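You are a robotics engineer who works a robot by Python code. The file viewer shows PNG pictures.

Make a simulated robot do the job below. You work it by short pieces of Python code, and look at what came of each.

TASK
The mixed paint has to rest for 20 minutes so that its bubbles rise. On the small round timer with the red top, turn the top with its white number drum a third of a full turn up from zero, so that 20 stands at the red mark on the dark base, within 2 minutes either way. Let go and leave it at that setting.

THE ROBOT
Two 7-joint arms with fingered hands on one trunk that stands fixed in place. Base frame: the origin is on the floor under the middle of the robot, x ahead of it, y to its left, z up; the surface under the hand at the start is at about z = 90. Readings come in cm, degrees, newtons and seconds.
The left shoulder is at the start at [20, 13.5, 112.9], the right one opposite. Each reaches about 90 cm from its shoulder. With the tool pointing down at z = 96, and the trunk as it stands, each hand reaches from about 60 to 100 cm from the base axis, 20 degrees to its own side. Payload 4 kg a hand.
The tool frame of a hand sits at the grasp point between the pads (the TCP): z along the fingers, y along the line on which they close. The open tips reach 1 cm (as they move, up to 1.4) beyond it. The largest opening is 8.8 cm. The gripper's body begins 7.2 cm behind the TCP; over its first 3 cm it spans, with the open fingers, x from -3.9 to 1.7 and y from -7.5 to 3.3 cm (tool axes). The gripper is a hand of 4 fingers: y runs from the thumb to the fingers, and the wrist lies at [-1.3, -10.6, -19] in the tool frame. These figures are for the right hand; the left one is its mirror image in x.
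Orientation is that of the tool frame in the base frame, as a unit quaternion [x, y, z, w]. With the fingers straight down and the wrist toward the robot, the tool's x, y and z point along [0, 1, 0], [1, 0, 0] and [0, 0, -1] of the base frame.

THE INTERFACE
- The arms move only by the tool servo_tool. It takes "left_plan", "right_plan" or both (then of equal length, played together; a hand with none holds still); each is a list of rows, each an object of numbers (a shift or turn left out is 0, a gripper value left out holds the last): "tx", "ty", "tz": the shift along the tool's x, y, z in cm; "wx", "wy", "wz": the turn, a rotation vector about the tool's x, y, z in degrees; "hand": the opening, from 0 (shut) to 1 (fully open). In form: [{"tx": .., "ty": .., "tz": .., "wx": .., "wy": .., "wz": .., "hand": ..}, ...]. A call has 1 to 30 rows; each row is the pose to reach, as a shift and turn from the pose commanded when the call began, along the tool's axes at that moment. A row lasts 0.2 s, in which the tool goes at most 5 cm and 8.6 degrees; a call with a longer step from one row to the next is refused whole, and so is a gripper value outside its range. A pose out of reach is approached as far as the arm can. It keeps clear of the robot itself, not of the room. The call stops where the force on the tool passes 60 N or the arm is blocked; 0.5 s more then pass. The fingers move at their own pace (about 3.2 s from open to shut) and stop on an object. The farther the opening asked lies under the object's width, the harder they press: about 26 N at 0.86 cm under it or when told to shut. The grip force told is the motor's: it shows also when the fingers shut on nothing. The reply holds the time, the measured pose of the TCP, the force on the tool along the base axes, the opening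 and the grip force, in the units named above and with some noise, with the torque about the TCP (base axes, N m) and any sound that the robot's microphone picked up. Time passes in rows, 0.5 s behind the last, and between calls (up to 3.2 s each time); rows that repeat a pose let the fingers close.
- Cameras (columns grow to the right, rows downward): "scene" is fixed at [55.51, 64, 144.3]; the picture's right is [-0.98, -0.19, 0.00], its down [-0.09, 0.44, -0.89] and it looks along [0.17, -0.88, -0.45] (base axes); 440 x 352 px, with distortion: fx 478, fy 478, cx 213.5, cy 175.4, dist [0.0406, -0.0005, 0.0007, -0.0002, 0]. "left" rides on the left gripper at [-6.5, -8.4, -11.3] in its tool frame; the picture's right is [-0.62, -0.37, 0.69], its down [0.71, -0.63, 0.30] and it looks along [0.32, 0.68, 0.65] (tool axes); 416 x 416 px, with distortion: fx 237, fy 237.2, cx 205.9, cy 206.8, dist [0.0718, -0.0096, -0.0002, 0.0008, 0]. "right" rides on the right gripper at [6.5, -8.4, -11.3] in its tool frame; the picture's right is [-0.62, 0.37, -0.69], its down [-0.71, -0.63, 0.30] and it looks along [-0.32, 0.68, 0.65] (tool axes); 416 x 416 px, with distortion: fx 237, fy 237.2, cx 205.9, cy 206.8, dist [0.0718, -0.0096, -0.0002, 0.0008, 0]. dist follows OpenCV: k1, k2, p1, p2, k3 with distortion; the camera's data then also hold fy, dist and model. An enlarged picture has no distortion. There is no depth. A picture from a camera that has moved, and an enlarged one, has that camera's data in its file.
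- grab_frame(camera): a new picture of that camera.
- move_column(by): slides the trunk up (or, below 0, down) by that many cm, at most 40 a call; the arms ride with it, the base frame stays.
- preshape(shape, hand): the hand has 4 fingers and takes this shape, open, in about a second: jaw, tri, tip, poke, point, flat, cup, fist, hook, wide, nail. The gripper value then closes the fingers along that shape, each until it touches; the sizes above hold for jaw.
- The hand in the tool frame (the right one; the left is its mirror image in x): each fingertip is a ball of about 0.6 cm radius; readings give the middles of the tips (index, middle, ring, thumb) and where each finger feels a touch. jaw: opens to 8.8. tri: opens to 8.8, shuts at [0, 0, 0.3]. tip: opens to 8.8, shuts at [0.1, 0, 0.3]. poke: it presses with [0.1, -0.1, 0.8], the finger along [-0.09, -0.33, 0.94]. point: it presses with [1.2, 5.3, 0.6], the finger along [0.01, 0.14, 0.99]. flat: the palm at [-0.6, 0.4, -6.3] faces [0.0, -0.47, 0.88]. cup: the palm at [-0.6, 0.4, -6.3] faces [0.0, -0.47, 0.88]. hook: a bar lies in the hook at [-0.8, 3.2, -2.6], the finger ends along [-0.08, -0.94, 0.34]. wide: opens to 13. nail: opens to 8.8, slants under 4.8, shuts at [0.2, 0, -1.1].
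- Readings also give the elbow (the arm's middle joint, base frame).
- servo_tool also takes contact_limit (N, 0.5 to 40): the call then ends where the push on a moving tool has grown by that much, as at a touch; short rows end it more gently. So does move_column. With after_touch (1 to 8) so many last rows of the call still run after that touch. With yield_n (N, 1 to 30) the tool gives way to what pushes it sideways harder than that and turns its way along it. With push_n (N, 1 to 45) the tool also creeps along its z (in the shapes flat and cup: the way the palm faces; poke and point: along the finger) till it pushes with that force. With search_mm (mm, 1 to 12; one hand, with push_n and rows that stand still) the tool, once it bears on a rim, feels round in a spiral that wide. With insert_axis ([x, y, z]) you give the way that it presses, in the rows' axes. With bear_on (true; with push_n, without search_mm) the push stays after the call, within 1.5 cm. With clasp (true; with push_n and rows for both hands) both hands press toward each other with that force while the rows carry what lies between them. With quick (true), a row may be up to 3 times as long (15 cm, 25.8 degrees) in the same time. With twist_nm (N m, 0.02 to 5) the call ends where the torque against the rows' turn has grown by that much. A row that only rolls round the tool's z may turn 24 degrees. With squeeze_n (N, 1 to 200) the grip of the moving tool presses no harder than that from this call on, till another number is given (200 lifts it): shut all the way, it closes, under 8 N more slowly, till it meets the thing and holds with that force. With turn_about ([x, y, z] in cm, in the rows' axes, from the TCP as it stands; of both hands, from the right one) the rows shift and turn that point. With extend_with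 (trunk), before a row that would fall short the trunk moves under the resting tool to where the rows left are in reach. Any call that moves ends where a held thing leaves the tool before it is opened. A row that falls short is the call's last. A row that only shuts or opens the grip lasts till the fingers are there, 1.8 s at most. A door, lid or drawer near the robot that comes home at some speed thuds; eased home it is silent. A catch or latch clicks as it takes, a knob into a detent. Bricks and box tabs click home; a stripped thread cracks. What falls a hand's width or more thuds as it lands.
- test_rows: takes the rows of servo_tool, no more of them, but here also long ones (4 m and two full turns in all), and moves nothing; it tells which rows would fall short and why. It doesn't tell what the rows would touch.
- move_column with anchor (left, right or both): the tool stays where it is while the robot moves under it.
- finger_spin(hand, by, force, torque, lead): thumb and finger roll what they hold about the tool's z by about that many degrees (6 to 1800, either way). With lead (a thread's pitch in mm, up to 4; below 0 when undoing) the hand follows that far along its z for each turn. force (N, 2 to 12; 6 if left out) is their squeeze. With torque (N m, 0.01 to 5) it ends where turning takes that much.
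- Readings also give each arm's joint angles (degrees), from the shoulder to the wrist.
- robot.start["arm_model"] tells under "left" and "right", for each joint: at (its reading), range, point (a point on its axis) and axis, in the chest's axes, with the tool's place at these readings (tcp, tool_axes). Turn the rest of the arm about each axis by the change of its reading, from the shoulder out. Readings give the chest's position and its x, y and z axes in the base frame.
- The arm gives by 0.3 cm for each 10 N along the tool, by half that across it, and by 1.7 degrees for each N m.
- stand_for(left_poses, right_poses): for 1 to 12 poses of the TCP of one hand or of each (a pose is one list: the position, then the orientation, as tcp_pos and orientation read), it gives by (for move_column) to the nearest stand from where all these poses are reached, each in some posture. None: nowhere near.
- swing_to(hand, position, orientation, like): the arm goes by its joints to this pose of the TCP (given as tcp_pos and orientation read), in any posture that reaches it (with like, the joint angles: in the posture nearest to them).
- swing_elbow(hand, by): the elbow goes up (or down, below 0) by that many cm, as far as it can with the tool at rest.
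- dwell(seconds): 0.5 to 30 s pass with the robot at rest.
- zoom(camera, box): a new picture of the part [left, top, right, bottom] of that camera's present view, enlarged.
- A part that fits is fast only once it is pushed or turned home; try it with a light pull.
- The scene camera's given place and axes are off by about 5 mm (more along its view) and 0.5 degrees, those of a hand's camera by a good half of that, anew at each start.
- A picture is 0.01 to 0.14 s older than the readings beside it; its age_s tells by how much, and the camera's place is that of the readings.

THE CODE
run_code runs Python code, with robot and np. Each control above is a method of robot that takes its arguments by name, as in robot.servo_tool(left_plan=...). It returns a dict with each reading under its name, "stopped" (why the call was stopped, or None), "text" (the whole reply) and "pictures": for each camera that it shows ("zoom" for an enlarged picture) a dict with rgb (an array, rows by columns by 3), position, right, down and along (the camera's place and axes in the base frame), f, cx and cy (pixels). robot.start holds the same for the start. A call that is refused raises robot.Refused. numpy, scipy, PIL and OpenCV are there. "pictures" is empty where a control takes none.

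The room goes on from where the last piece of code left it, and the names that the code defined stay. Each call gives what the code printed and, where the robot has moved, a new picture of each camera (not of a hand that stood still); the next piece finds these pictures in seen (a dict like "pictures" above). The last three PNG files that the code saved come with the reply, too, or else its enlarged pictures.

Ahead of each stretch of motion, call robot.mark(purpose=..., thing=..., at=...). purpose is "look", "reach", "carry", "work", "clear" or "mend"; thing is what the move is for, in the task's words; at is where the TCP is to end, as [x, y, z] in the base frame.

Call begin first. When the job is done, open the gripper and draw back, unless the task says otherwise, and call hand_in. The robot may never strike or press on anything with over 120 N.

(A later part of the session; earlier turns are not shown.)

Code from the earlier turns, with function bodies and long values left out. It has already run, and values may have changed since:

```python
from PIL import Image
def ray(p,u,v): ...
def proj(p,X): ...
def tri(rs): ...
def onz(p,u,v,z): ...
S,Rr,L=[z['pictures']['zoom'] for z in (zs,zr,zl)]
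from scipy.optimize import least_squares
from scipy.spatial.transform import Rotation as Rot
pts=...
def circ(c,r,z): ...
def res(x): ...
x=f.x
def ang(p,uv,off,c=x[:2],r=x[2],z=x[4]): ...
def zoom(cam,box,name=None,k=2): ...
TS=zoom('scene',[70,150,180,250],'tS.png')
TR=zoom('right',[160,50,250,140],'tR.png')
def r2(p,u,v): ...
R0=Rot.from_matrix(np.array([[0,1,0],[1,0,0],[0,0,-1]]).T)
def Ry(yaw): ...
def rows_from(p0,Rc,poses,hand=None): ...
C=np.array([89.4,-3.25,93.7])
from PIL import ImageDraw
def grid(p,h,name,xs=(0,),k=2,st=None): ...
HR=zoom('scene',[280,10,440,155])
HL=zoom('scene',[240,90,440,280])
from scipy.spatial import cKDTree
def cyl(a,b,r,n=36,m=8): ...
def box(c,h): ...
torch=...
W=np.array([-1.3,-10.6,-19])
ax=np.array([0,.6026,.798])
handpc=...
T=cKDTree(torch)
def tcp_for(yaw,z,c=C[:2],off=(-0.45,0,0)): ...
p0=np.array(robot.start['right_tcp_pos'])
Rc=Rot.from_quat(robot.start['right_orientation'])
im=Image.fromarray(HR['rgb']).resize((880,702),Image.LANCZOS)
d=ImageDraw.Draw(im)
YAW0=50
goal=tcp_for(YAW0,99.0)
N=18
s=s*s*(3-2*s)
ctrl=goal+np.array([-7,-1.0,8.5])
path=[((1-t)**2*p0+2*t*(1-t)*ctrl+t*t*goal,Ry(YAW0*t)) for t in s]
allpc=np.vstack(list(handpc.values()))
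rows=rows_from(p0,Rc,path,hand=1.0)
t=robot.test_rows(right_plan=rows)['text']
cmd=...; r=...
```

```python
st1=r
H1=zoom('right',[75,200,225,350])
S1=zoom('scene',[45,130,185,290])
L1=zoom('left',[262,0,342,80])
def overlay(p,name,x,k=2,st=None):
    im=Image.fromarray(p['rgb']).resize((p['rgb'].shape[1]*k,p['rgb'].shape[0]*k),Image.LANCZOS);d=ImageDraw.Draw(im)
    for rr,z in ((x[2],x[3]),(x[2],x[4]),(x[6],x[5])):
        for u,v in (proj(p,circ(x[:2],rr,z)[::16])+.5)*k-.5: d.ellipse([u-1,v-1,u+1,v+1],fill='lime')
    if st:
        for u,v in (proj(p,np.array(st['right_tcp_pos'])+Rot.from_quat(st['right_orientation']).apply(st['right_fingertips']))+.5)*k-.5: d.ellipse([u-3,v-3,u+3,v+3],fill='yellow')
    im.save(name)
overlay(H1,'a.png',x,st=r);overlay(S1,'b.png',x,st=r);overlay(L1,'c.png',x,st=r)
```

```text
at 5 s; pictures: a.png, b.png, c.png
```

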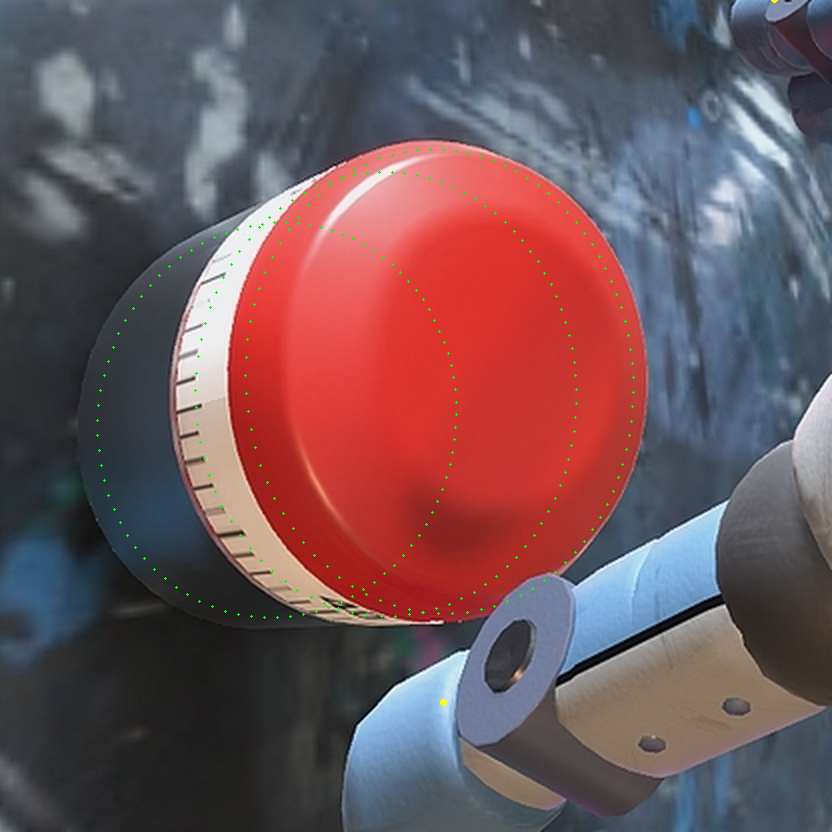

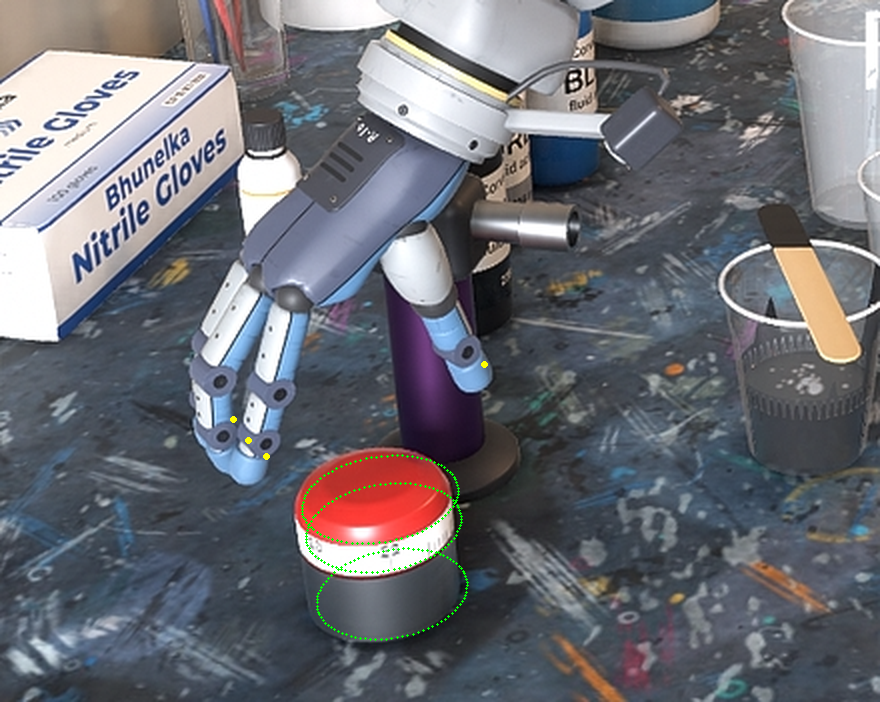

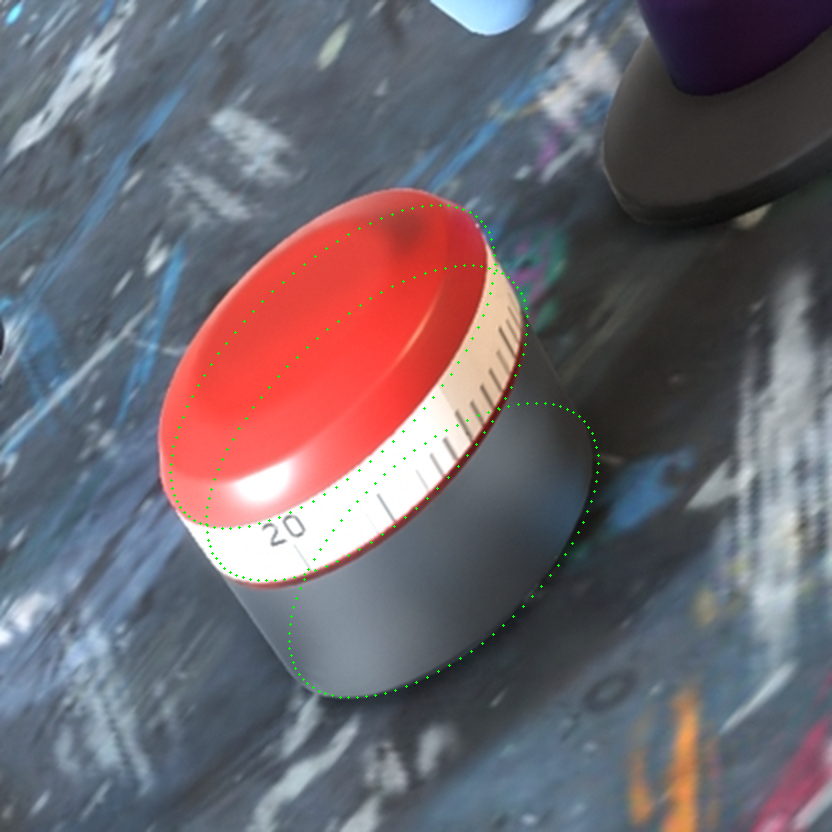

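```python
pts['H']=(H1,{'up':[(325,175),(275,222),(243,290),(228,375),(235,460),(268,535),(330,592),(400,619)],
   'lo':[(255,210),(222,243),(198,285),(180,345),(176,411),(187,475),(219,537),(270,592),(320,618)],
   'bot':[(200,232),(140,275),(97,345),(78,440),(97,525),(150,590),(215,623)]})
camid={'S':0,'R':1,'L':2,'H':1}
def corr(p,e):
    B=np.stack([p['right'],p['down'],p['along']],1)
    B2=B@Rot.from_rotvec(e[3:],degrees=True).as_matrix()
    q=dict(p);q['position']=p['position']+B@e[:3];q['right'],q['down'],q['along']=B2.T;return q
ticks={'S':{10:(310,394),20:(484,406),25:(567,375)},'R':{25:(299,375),30:(359,467),35:(440,546),40:(519,580)},'L':{20:(355,566),25:(450,508),30:(537,417),35:(587,326)},'H':{25:(199,283),30:(176,411),35:(219,537)}}
def cdist(uv,q):
    dd=np.linalg.norm(uv-q,axis=1);j=min(dd.argmin(),len(uv)-2)
    t=uv[j+1]-uv[j];t/=np.linalg.norm(t);return t[0]*(q-uv[j])[1]-t[1]*(q-uv[j])[0]
def res2(x):
    c=x[:2];r=x[2];zz={'up':x[3],'lo':x[4],'bot':x[5]};rb=x[6];out=[]
    E=x[8:].reshape(3,6)
    for k,(p,d) in pts.items():
        q_=corr(p,E[camid[k]])
        for n,pp in d.items():
            uv=proj(q_,circ(c,rb if n=='bot' else r,zz[n]))
            out+=[cdist(uv,(np.array(q)+.5)/2-.5)/(2 if n=='bot' else 1) for q in pp]
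        for m,q in ticks[k].items():
            a=np.radians(x[7]+6*m);out+=list(proj(q_,[c[0]+r*np.cos(a),c[1]+r*np.sin(a),x[4]])[0]-((np.array(q)+.5)/2-.5))
    sig=np.array([[.4,.4,.8,.35,.35,.35],[.2,.2,.35,.2,.2,.2],[.2,.2,.35,.2,.2,.2]])
    return np.r_[out,(E/sig).ravel()]
f2=least_squares(res2,np.r_[x[:7],4.5,np.zeros(18)])
np.set_printoptions(suppress=True,precision=2)
X=f2.x;E=X[8:].reshape(3,6);print(X[:8]);print(E);print(f2.fun.std(),np.sqrt(np.diag(np.linalg.inv(f2.jac.T@f2.jac)))[:8])
print('nozzle',tri([r2(corr(TS,E[0]),586,224),r2(corr(TR,E[1]),476,380)]))
print('corner',tri([r2(corr(TS,E[0]),397,185),r2(corr(TR,E[1]),556,208)]))
print('table ring',tri([r2(corr(S,E[0]),768,552),r2(corr(Rr,E[1]),70,588),r2(corr(L,E[2]),695,703)]))
H2=zoom('right',[70,150,280,370])
overlay(corr(H2,E[1]),'a.png',X,st=r);overlay(corr(S1,E[0]),'b.png',X,st=r)
```

```text
[88.77 -3.15  3.15 94.66 93.26 89.88  3.1   4.45]
[[ 0.16 -0.06  0.31  0.31  0.3  -0.37]
 [-0.08 -0.09 -0.02  0.2  -0.03  0.04]
 [ 0.04  0.02 -0.27  0.06  0.01  0.07]]
0.8220485985441197 [0.21 0.16 0.02 0.25 0.26 0.27 0.03 0.24]
nozzle (array([ 83.01, -13.3 , 102.75]), [np.float64(0.07284488452924842), np.float64(0.07284488452925181)])
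corner (array([ 87.71, -11.89, 104.02]), [np.float64(0.18562972911938727), np.float64(0.1856297291193975)])
table ring (array([82.47, -1.97, 89.67]), [np.float64(0.03564872723182805), np.float64(0.015887203988668275), np.float64(0.025172756351579763)])
at 5 s; pictures: a.png, b.png
```

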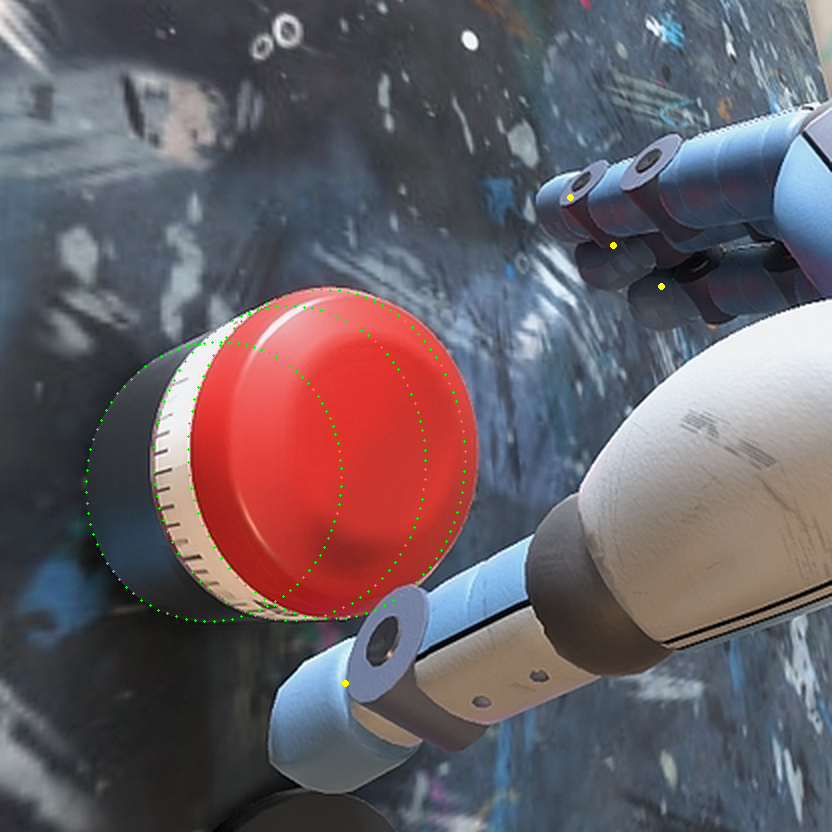

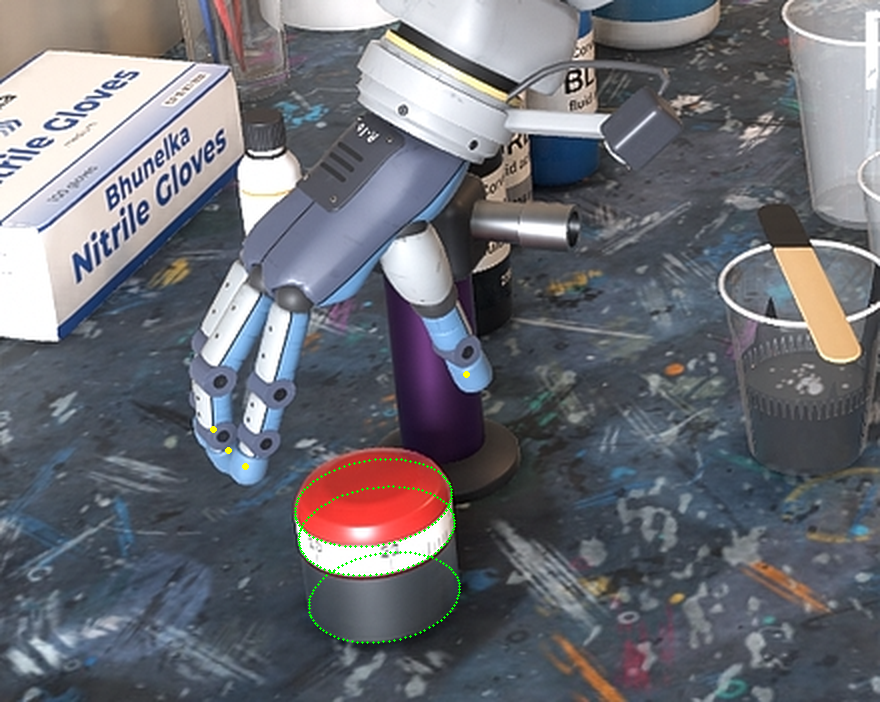

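```python
tipsW=np.array(r['right_tcp_pos'])+Rot.from_quat(r['right_orientation']).apply(r['right_fingertips'])
obs=[(H2,1,0,(568,207),4),(H2,1,1,(607,260),4),(H2,1,2,(658,300),4),(H2,1,3,(335,718),10),(S1,0,0,(248,470),2),(S1,0,3,(474,376),2)]
def res3(x):
    E=x[8:].reshape(3,6)
    return np.r_[res2(x),np.concatenate([(proj(corr(p,E[c]),tipsW[i])[0]-((np.array(q)+.5)/2-.5))/s for p,c,i,q,s in obs])]
f3=least_squares(res3,X);X=f3.x;E=X[8:].reshape(3,6);print(X[:8]);print(E);print(f3.fun[-12:])
nz=tri([r2(corr(TS,E[0]),586,224),r2(corr(TR,E[1]),476,380)]);print('nozzle',nz)
print('table ring',tri([r2(corr(S,E[0]),768,552),r2(corr(Rr,E[1]),70,588),r2(corr(L,E[2]),695,703)]))
T=cKDTree(torch+(nz[0]-[83.87,-13.53,102.13]))
for z in (99,98,97,96,95,94.6,94.2):
    p=tcp_for(50,z,X[:2]);print(z,{k:float(round(T.query(p+Ry(50).apply(v))[0].min(),1)) for k,v in handpc.items()})
```

```text
[88.79 -2.97  3.14 94.84 93.45 90.07  3.09  4.58]
[[ 0.13 -0.09  0.36  0.33  0.23 -0.42]
 [ 0.03 -0.26 -0.    0.33 -0.11 -0.07]
 [-0.05  0.   -0.22  0.05 -0.06 -0.01]]
[-0.25  0.13  0.31 -0.5  -0.08 -0.39  0.09 -0.93  0.09 -0.62 -1.14  0.04]
nozzle (array([ 83.07, -13.12, 102.91]), [np.float64(0.06600981350263989), np.float64(0.06600981350266914)])
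table ring (array([82.51, -1.8 , 89.86]), [np.float64(0.037266062418827205), np.float64(0.015905419028036747), np.float64(0.024280940808308102)])
99 {'link': 5.2, 'flange': 3.5, 'wrist': 7.4, 'cam': 9.1, 'fing': 6.3, 'thumb': 4.4, 'palm': 1.2}
98 {'link': 4.4, 'flange': 2.9, 'wrist': 6.5, 'cam': 8.5, 'fing': 6.3, 'thumb': 4.6, 'palm': 1.2}
97 {'link': 3.6, 'flange': 2.2, 'wrist': 5.6, 'cam': 8.0, 'fing': 6.3, 'thumb': 4.7, 'palm': 1.2}
96 {'link': 2.8, 'flange': 1.8, 'wrist': 4.6, 'cam': 7.6, 'fing': 6.3, 'thumb': 4.8, 'palm': 1.2}
95 {'link': 2.2, 'flange': 1.4, 'wrist': 3.7, 'cam': 7.3, 'fing': 5.7, 'thumb': 5.0, 'palm': 1.2}
94.6 {'link': 2.0, 'flange': 1.2, 'wrist': 3.4, 'cam': 7.1, 'fing': 5.5, 'thumb': 4.7, 'palm': 1.2}
94.2 {'link': 1.7, 'flange': 1.1, 'wrist': 3.0, 'cam': 7.1, 'fing': 5.3, 'thumb': 4.5, 'palm': 1.2}
at 5 s; pictures: none, as the robot has not moved
```

```python
Cc=X[:2].copy();ZG=94.75
g=tcp_for(YAW0,ZG,Cc)
ss=np.arange(1,9)/8; sm=ss*ss*(3-2*ss)
path=[(np.r_[cmd[0][:2]+(g-cmd[0])[:2]*min(1,t*1.8),cmd[0][2]+(g[2]-cmd[0][2])*t],Ry(YAW0)) for t in sm]
robot.mark(purpose='reach',thing='red top of the timer',at=[float(v) for v in g])
r=robot.servo_tool(right_plan=rows_from(cmd[0],cmd[1],path,hand=np.linspace(1,0.88,8)),contact_limit=4)
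def show(r): print('\n'.join(l for l in r['text'].split('\n') if not l.startswith(('left','chest','trunk'))),'\nstopped:',r['stopped'])
show(r);cmd=path[-1]
H3=zoom('right',[80,150,290,370]);S3=zoom('scene',[55,170,165,290]);L3=zoom('left',[252,0,342,90])
overlay(corr(H3,E[1]),'a.png',X,st=r);overlay(corr(S3,E[0]),'b.png',X,st=r);overlay(corr(L3,E[2]),'c.png',X,st=r)
```

```text
time_s: 7.1
right_tcp_pos: [88.42, -2.53, 94.98]
right_orientation: [0.342, 0.94, -0.001, 0.002]
right_ft_force: [-0.2, 0.0, -0.1]
right_moment: [0.02, -0.03, 0.01]
right_grip_width: 8.06
right_grasp_force: 0.1
right_shape: jaw
right_fingertips: [[0.55, 4.31, 0.34], [-0.9, 4.47, 0.33], [-2.29, 4.46, -0.04], [0.04, -4.45, 0.28]]
right_joint angles: [-13.1, 62.8, -24.1, 61.0, 68.2, 49.8, -87.0]
right_elbow: [53.16, -7.12, 126.65]
right joints allow a turn about the tool's z of: [120.0, -30.0] 
stopped: None
at 7 s; pictures: scene, right, a.png, b.png, c.png
```

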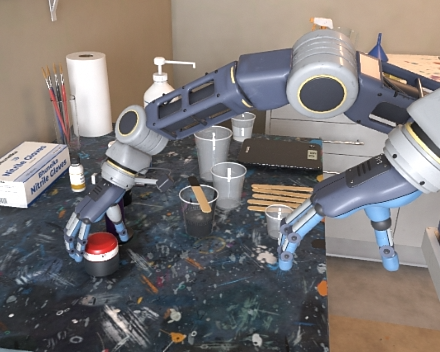

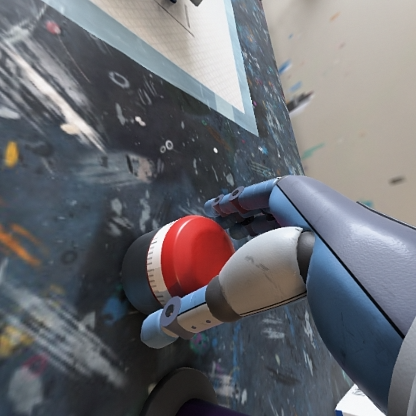

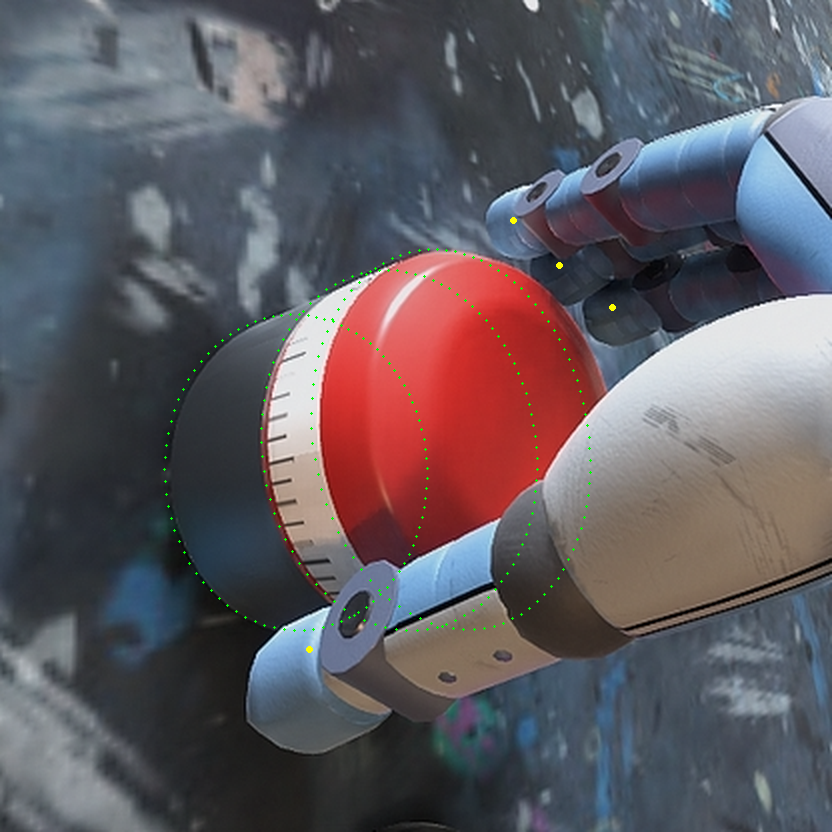

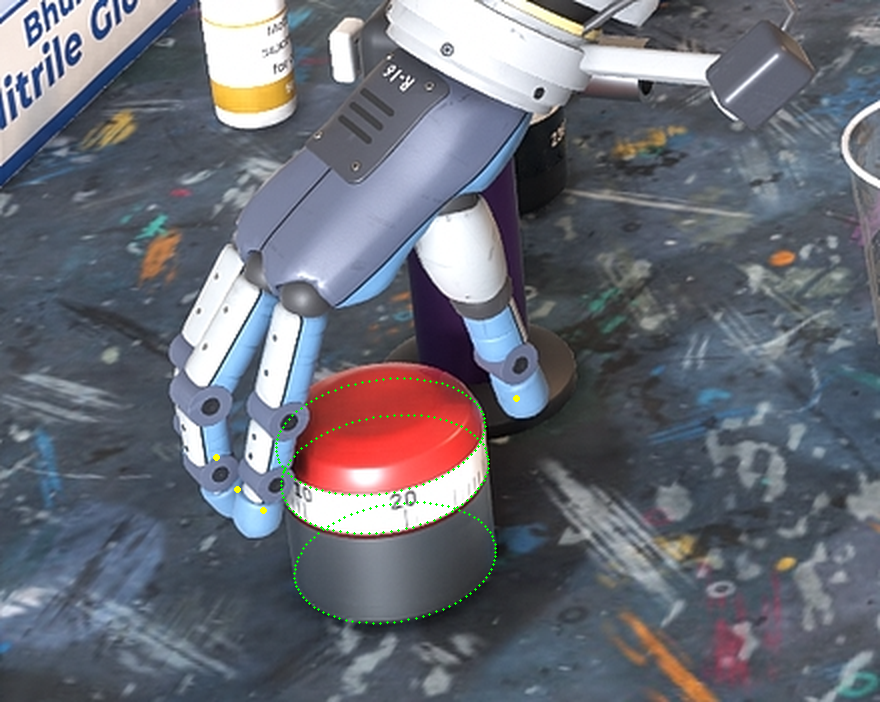

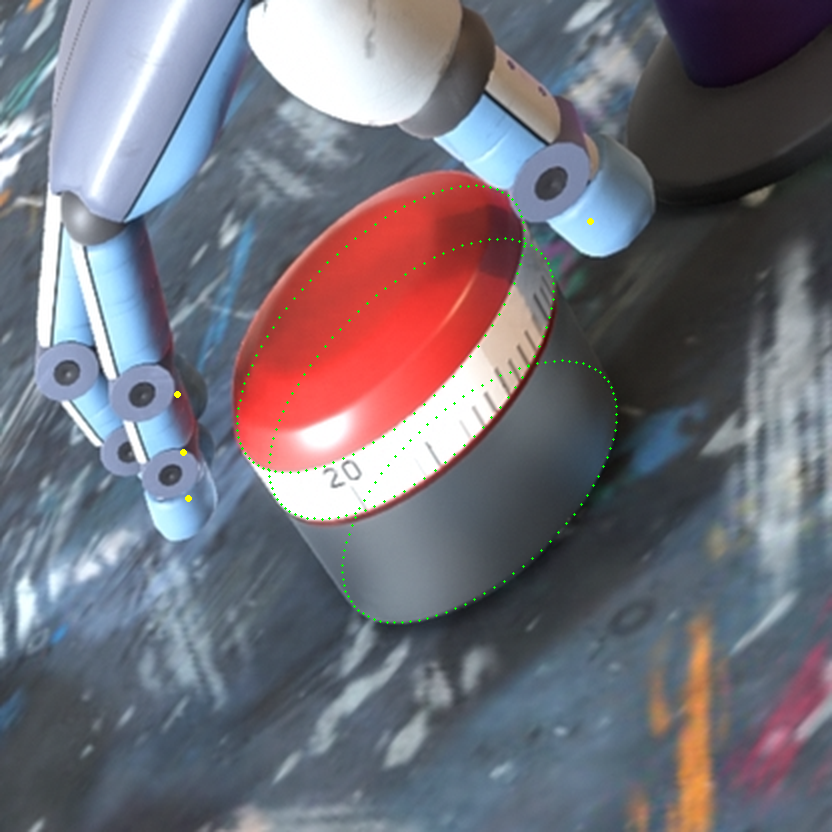

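```python
ZG=94.42
g=tcp_for(YAW0,ZG,Cc+[0.03,-0.05])
path=[(g,Ry(YAW0))]*3
r=robot.servo_tool(right_plan=rows_from(cmd[0],cmd[1],path,hand=[0.84,0.0,0.0]),squeeze_n=20)
show(r);cmd=path[-1]
def views(r):
    global H3,S3,L3
    H3=zoom('right',[80,150,290,370]);S3=zoom('scene',[55,190,155,290]);L3=zoom('left',[252,0,342,90])
    overlay(corr(H3,E[1]),'a.png',X,st=r);overlay(corr(S3,E[0]),'b.png',X,st=r);overlay(corr(L3,E[2]),'c.png',X,st=r)
views(r)
```

```text
time_s: 9.2
right_tcp_pos: [88.4, -2.75, 94.55]
right_orientation: [0.342, 0.94, -0.001, 0.002]
right_ft_force: [0.2, -0.2, -0.7]
right_mean force: [-0.16, 0.05, -0.13]
right_moment: [-0.02, 0.03, -0.01]
right_grip_width: 5.36
right_grasp_force: 20.3
right_shape: jaw
right_fingertips: [[0.53, 3.31, 0.29], [-0.99, 3.53, 0.31], [-2.24, 2.88, 0.03], [0.14, -3.26, 0.28]]
right_touch: [[0.47, 3.02, 0.28], [-0.92, 3.13, 0.29], [-2.05, 2.58, 0.0], [0.09, -3.01, 0.29]]
right_joint angles: [-12.9, 63.1, -23.9, 60.9, 68.3, 49.5, -87.3]
right_elbow: [53.19, -7.58, 126.17]
right joints allow a turn about the tool's z of: [120.0, -30.0] 
stopped: None
at 9 s; pictures: scene, right, a.png, b.png, c.png
```

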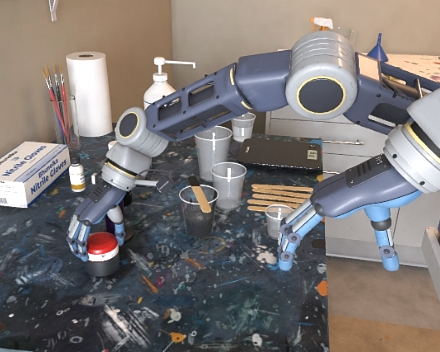

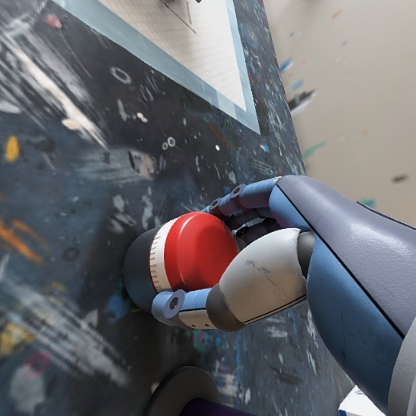

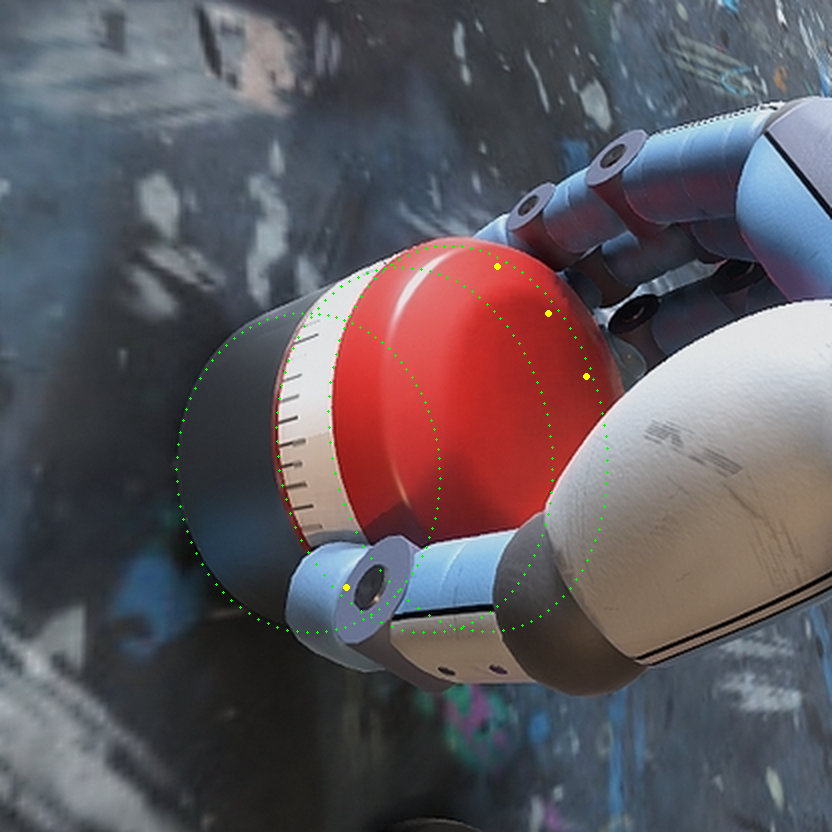

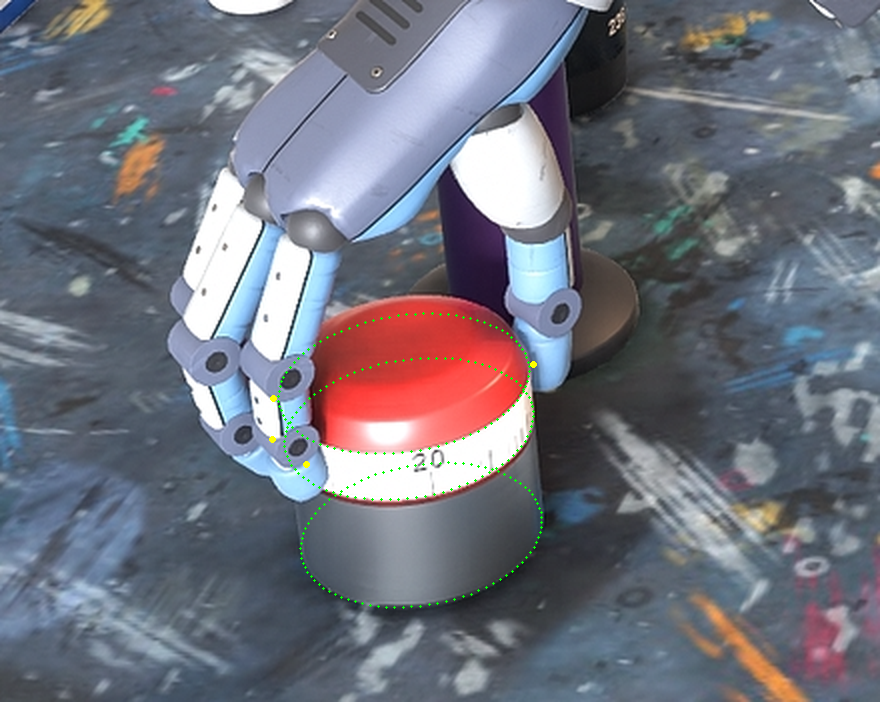

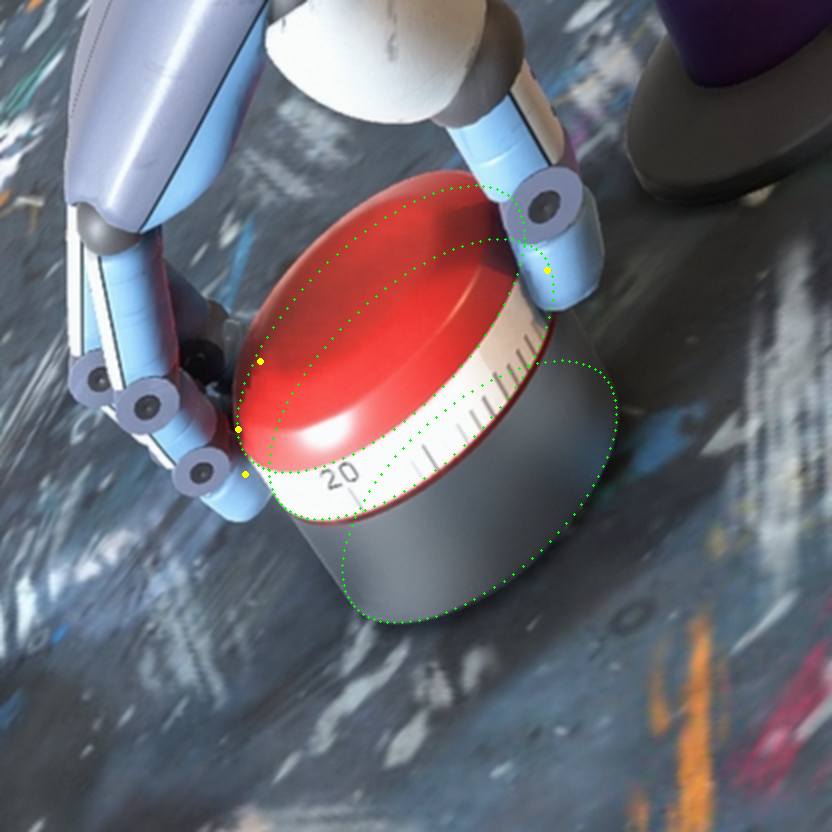

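```python
PIV=[-0.37,0.04,0.0]
end=cmd[0]+cmd[1].apply(PIV)-Ry(-69.5).apply(PIV)
robot.mark(purpose='work',thing='red top of the timer with its number drum',at=[float(v) for v in end])
angs=[0,0,1,4,9,15,21,25]
r=robot.servo_tool(right_plan=[{'wz':float(a)} for a in angs],push_n=9,turn_about=PIV,twist_nm=0.6)
show(r);views(r)
```

```text
time_s: 11.2
right_tcp_pos: [88.61, -2.6, 94.36]
right_orientation: [0.537, 0.844, 0.003, 0.001]
right_ft_force: [-1.0, 0.3, 8.6]
right_moment: [-0.04, 0.02, 0.01]
right_grip_width: 5.01
right_grasp_force: 19.9
right_shape: jaw
right_fingertips: [[0.53, 3.31, 0.29], [-0.82, 3.33, 0.3], [-2.43, 2.78, 0.08], [-0.01, -3.36, 0.22]]
right_touch: [[0.35, 2.88, 0.29], [-0.93, 3.05, 0.3], [-2.07, 2.47, 0.03], [0.07, -3.13, 0.2]]
right_joint angles: [-19.8, 59.5, -27.6, 71.4, 72.5, 32.3, -70.0]
right_elbow: [51.41, -4.02, 128.41]
right joints allow a turn about the tool's z of: [100.0, -50.0] 
stopped: None
at 11 s; pictures: scene, right, a.png, b.png, c.png
```

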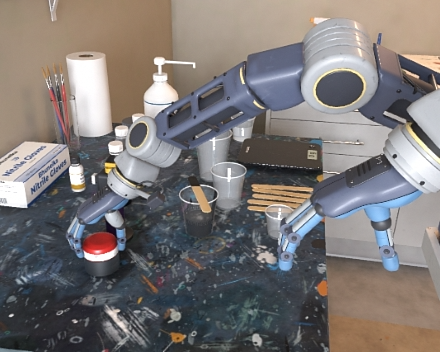

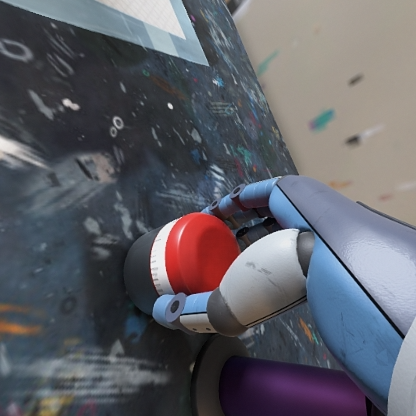

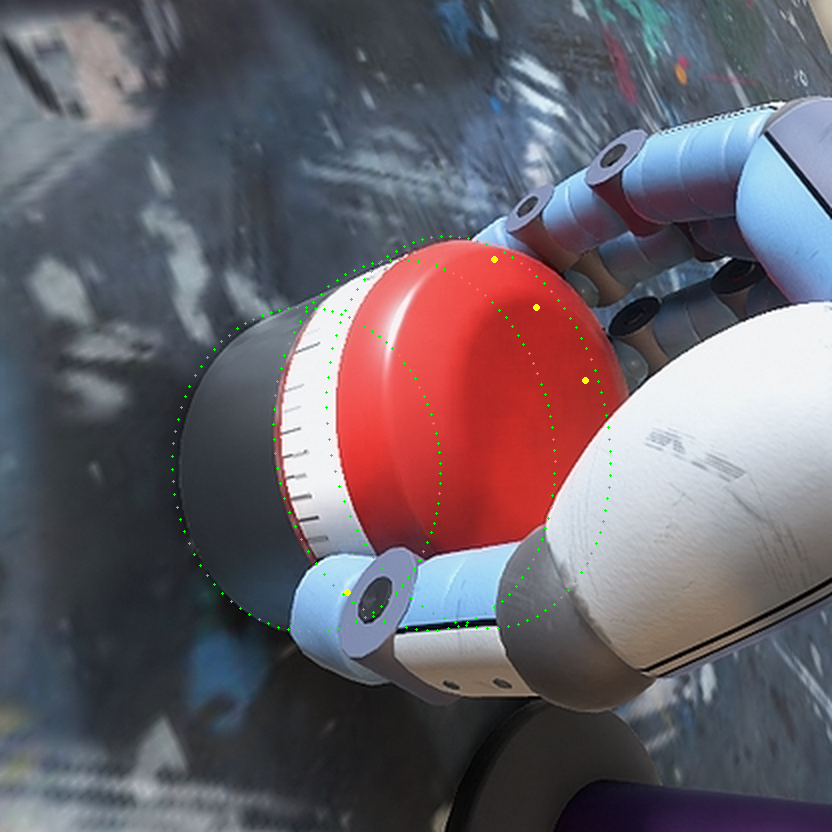

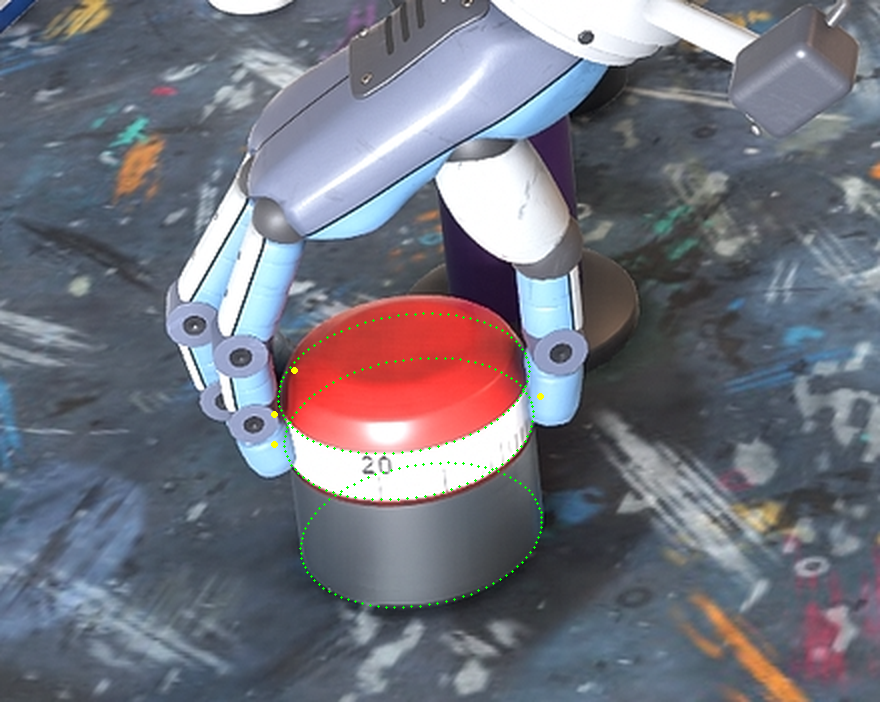

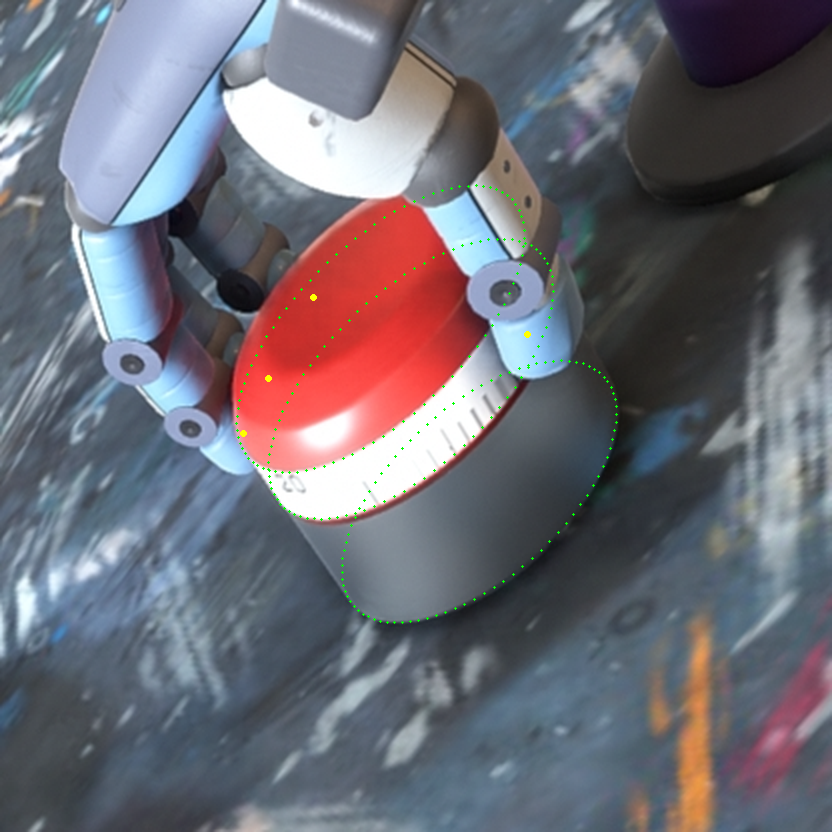

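```python
def az(p,e,q,z=None,k=2):
    return ang(corr(p,e),(np.array(q)+.5)/k-.5,np.zeros(2),X[:2],X[2],X[4] if z is None else z)
print('S',az(S3,E[0],(381,499))-120,az(S3,E[0],(445,492))-150,'L',az(L3,E[2],(378,506))-150,az(L3,E[2],(455,456))-180)
def yawof(r): return (Rot.from_quat(r['right_orientation'])*R0.inv()).as_euler('zyx',degrees=True)
print(yawof(r))
print(robot.test_rows(right_plan=[{'wz':float(a),'tx':float(-.37+.37*np.cos(np.radians(a))),'ty':float(.37*np.sin(np.radians(a)))} for a in np.linspace(8,96,12)])['text'])
```

```text
S -20.0 -21.25 L -20.75 -20.25
[25.07 -0.28  0.23]
every row is in reach
right fingertips at the last pose, as now bent (base frame): [[90.6, -5.8, 93.6], [89.3, -6.4, 93.6], [87.7, -6.3, 93.9], [88.0, 0.3, 93.7]]
at 11 s; pictures: scene
```

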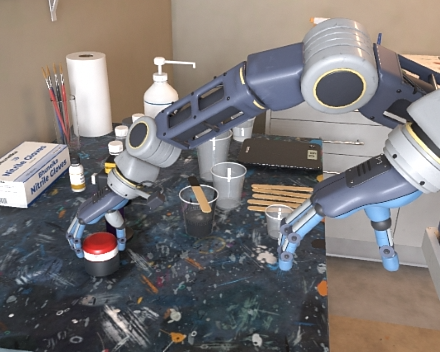

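```python
steps=np.array([2,5,7,8,8,8,8,8,8,8,8,7,5,3.5,1.5]);angs=np.cumsum(steps);print(angs[-1])
r=robot.servo_tool(right_plan=[{'wz':float(a)} for a in angs],push_n=8,turn_about=[-0.33,-0.03,0.0],twist_nm=0.6)
show(r);print(yawof(r));views(r)
```

```text
95.0
time_s: 14.7
right_tcp_pos: [89.08, -2.71, 94.37]
right_orientation: [0.984, 0.176, 0.003, 0.001]
right_ft_force: [0.7, 0.1, 8.8]
right_moment: [0.04, 0.0, 0.06]
right_grip_width: 5.02
right_grasp_force: 19.8
right_shape: jaw
right_fingertips: [[0.53, 3.31, 0.29], [-0.82, 3.33, 0.3], [-2.43, 2.78, 0.08], [0.08, -3.37, 0.27]]
right_touch: [[0.4, 3.02, 0.36], [-0.8, 3.04, 0.3], [-2.11, 2.56, 0.04], [0.05, -2.99, 0.13]]
right_joint angles: [-33.8, 87.1, -81.0, 35.0, 45.3, 74.8, 74.9]
right_elbow: [52.12, 3.42, 114.07]
right joints allow a turn about the tool's z of: [0.0, -150.0] 
stopped: None
[-69.72  -0.36  -0.05]
at 15 s; pictures: scene, right, a.png, b.png, c.png
```

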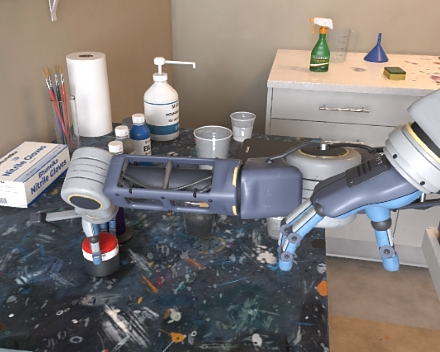

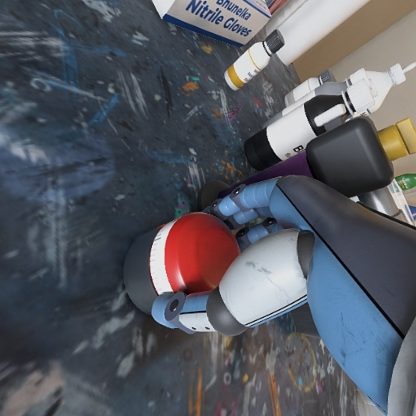

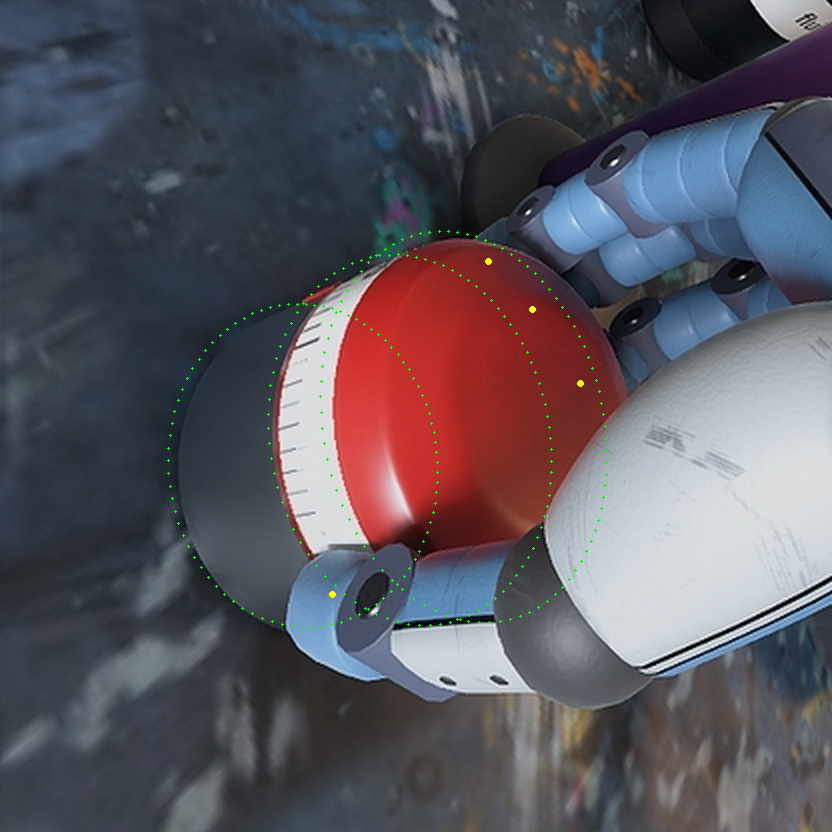

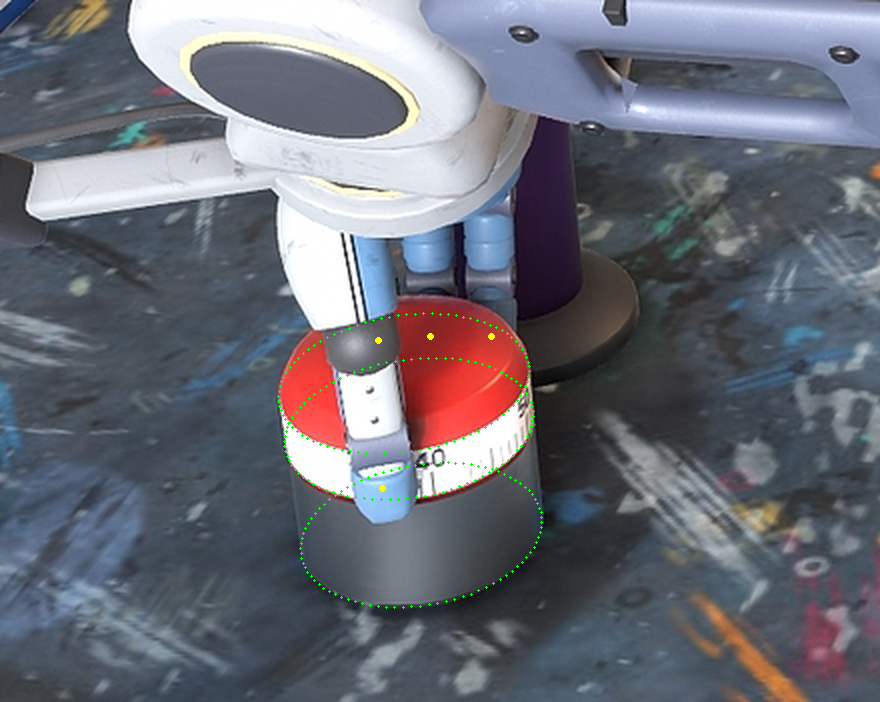

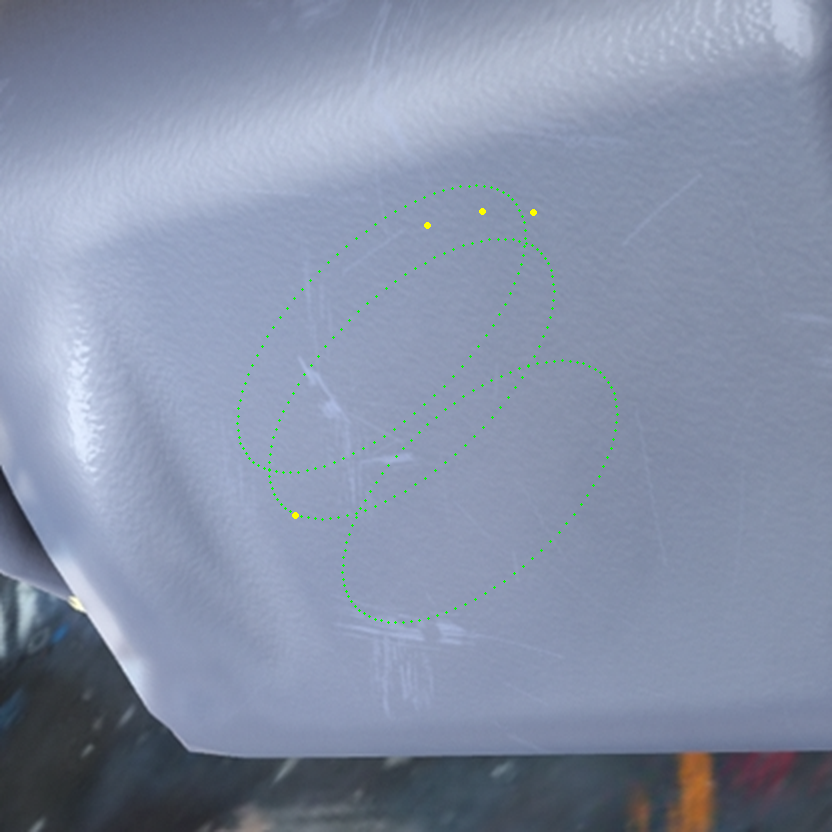

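```python
print('drum 20 azimuth',az(S3,E[0],(433,495))-120,az(S3,E[0],(492,470))-150,' start zero',X[7])
M=zoom('right',[140,205,200,265],'m.png')
for a in (-5,0,4.5,10,16.5,22.5,28.5,34.5):
    print(a,(proj(corr(M,E[1]),[X[0]+X[2]*np.cos(np.radians(a)),X[1]+X[2]*np.sin(np.radians(a)),X[4]])[0]+.5)*2)
print(M['position'])
```

```text
drum 20 azimuth 3.249999999999986 3.75  start zero 4.57776940108976
-5 [412.14 183.42]
0 [372.28 202.6 ]
4.5 [337.51 224.13]
10 [296.85 255.93]
16.5 [252.03 301.22]
22.5 [214.49 350.21]
28.5 [181.31 405.77]
34.5 [153.15 467.42]
[ 92.16   7.31 105.68]
at 15 s; pictures: m.png
```

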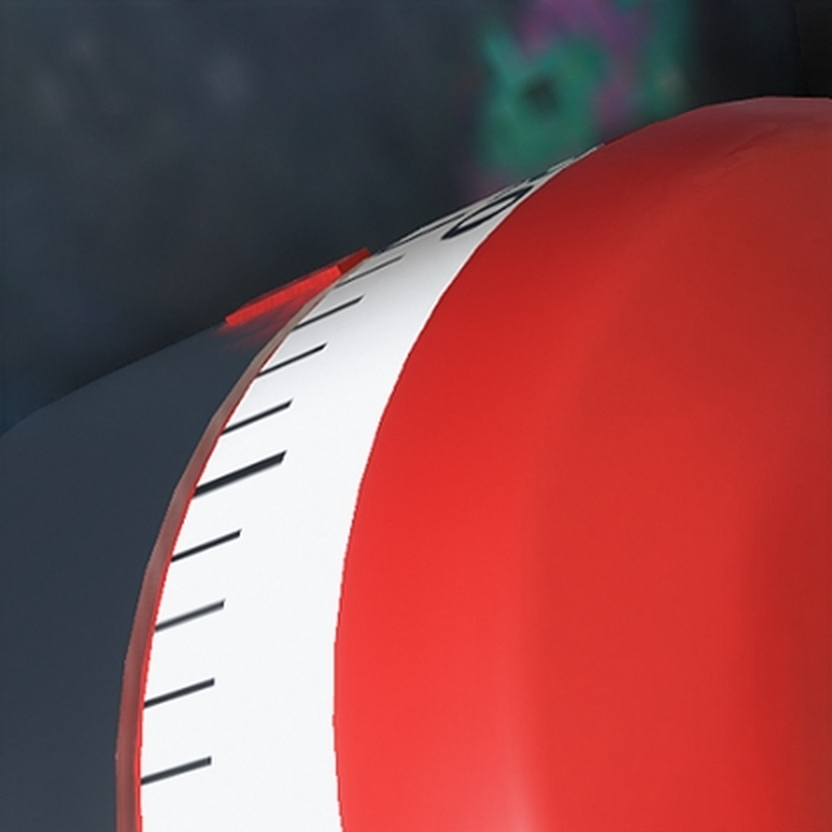

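```python
pc=np.array(r['right_tcp_pos']);Rn=Rot.from_quat(r['right_orientation'])
robot.mark(purpose='clear',thing='timer',at=[68.0,-12.0,112.0])
rows=[{'tz':-0.25},{'tz':-0.25,'hand':0.9}]+[{'tz':-z,'hand':0.9} for z in (0.7,1.8,3.4,5.0,6.0)]
t=robot.test_rows(right_plan=rows)['text'];print(t)
if 'every row' in t:
    r=robot.servo_tool(right_plan=rows);show(r);print(yawof(r))
    pr=r['pictures']['right'] if 'right' in r['pictures'] else robot.grab_frame(camera='right')['pictures']['right']
    u,v=proj(pr,[X[0]+3.14,X[1]+.25,X[4]])[0]
    M2=zoom('right',[u-22,v-14,u+28,v+36],'m.png');S4=zoom('scene',[65,220,135,290],'s.png')
```

```text
every row is in reach
right fingertips at the last pose, as now bent (base frame): [[90.6, -5.8, 99.7], [89.3, -6.4, 99.7], [87.7, -6.3, 99.9], [87.9, 0.3, 99.7]]
time_s: 17.2
right_tcp_pos: [89.07, -2.72, 99.93]
right_orientation: [0.984, 0.176, 0.002, 0.001]
right_ft_force: [0.4, 0.9, 0.0]
right_moment: [0.0, -0.01, 0.01]
right_grip_width: 7.96
right_grasp_force: 0.0
right_shape: jaw
right_fingertips: [[0.49, 4.49, 0.29], [-0.92, 4.57, 0.29], [-2.47, 4.53, 0.03], [0.0, -4.55, 0.24]]
right_joint angles: [-32.7, 82.5, -80.9, 32.4, 42.9, 79.5, 73.5]
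right_elbow: [52.37, 2.81, 116.84]
right joints allow a turn about the tool's z of: [0.0, -140.0] 
stopped: None
[-69.72  -0.25  -0.07]
at 17 s; pictures: scene, right, m.png, s.png
```

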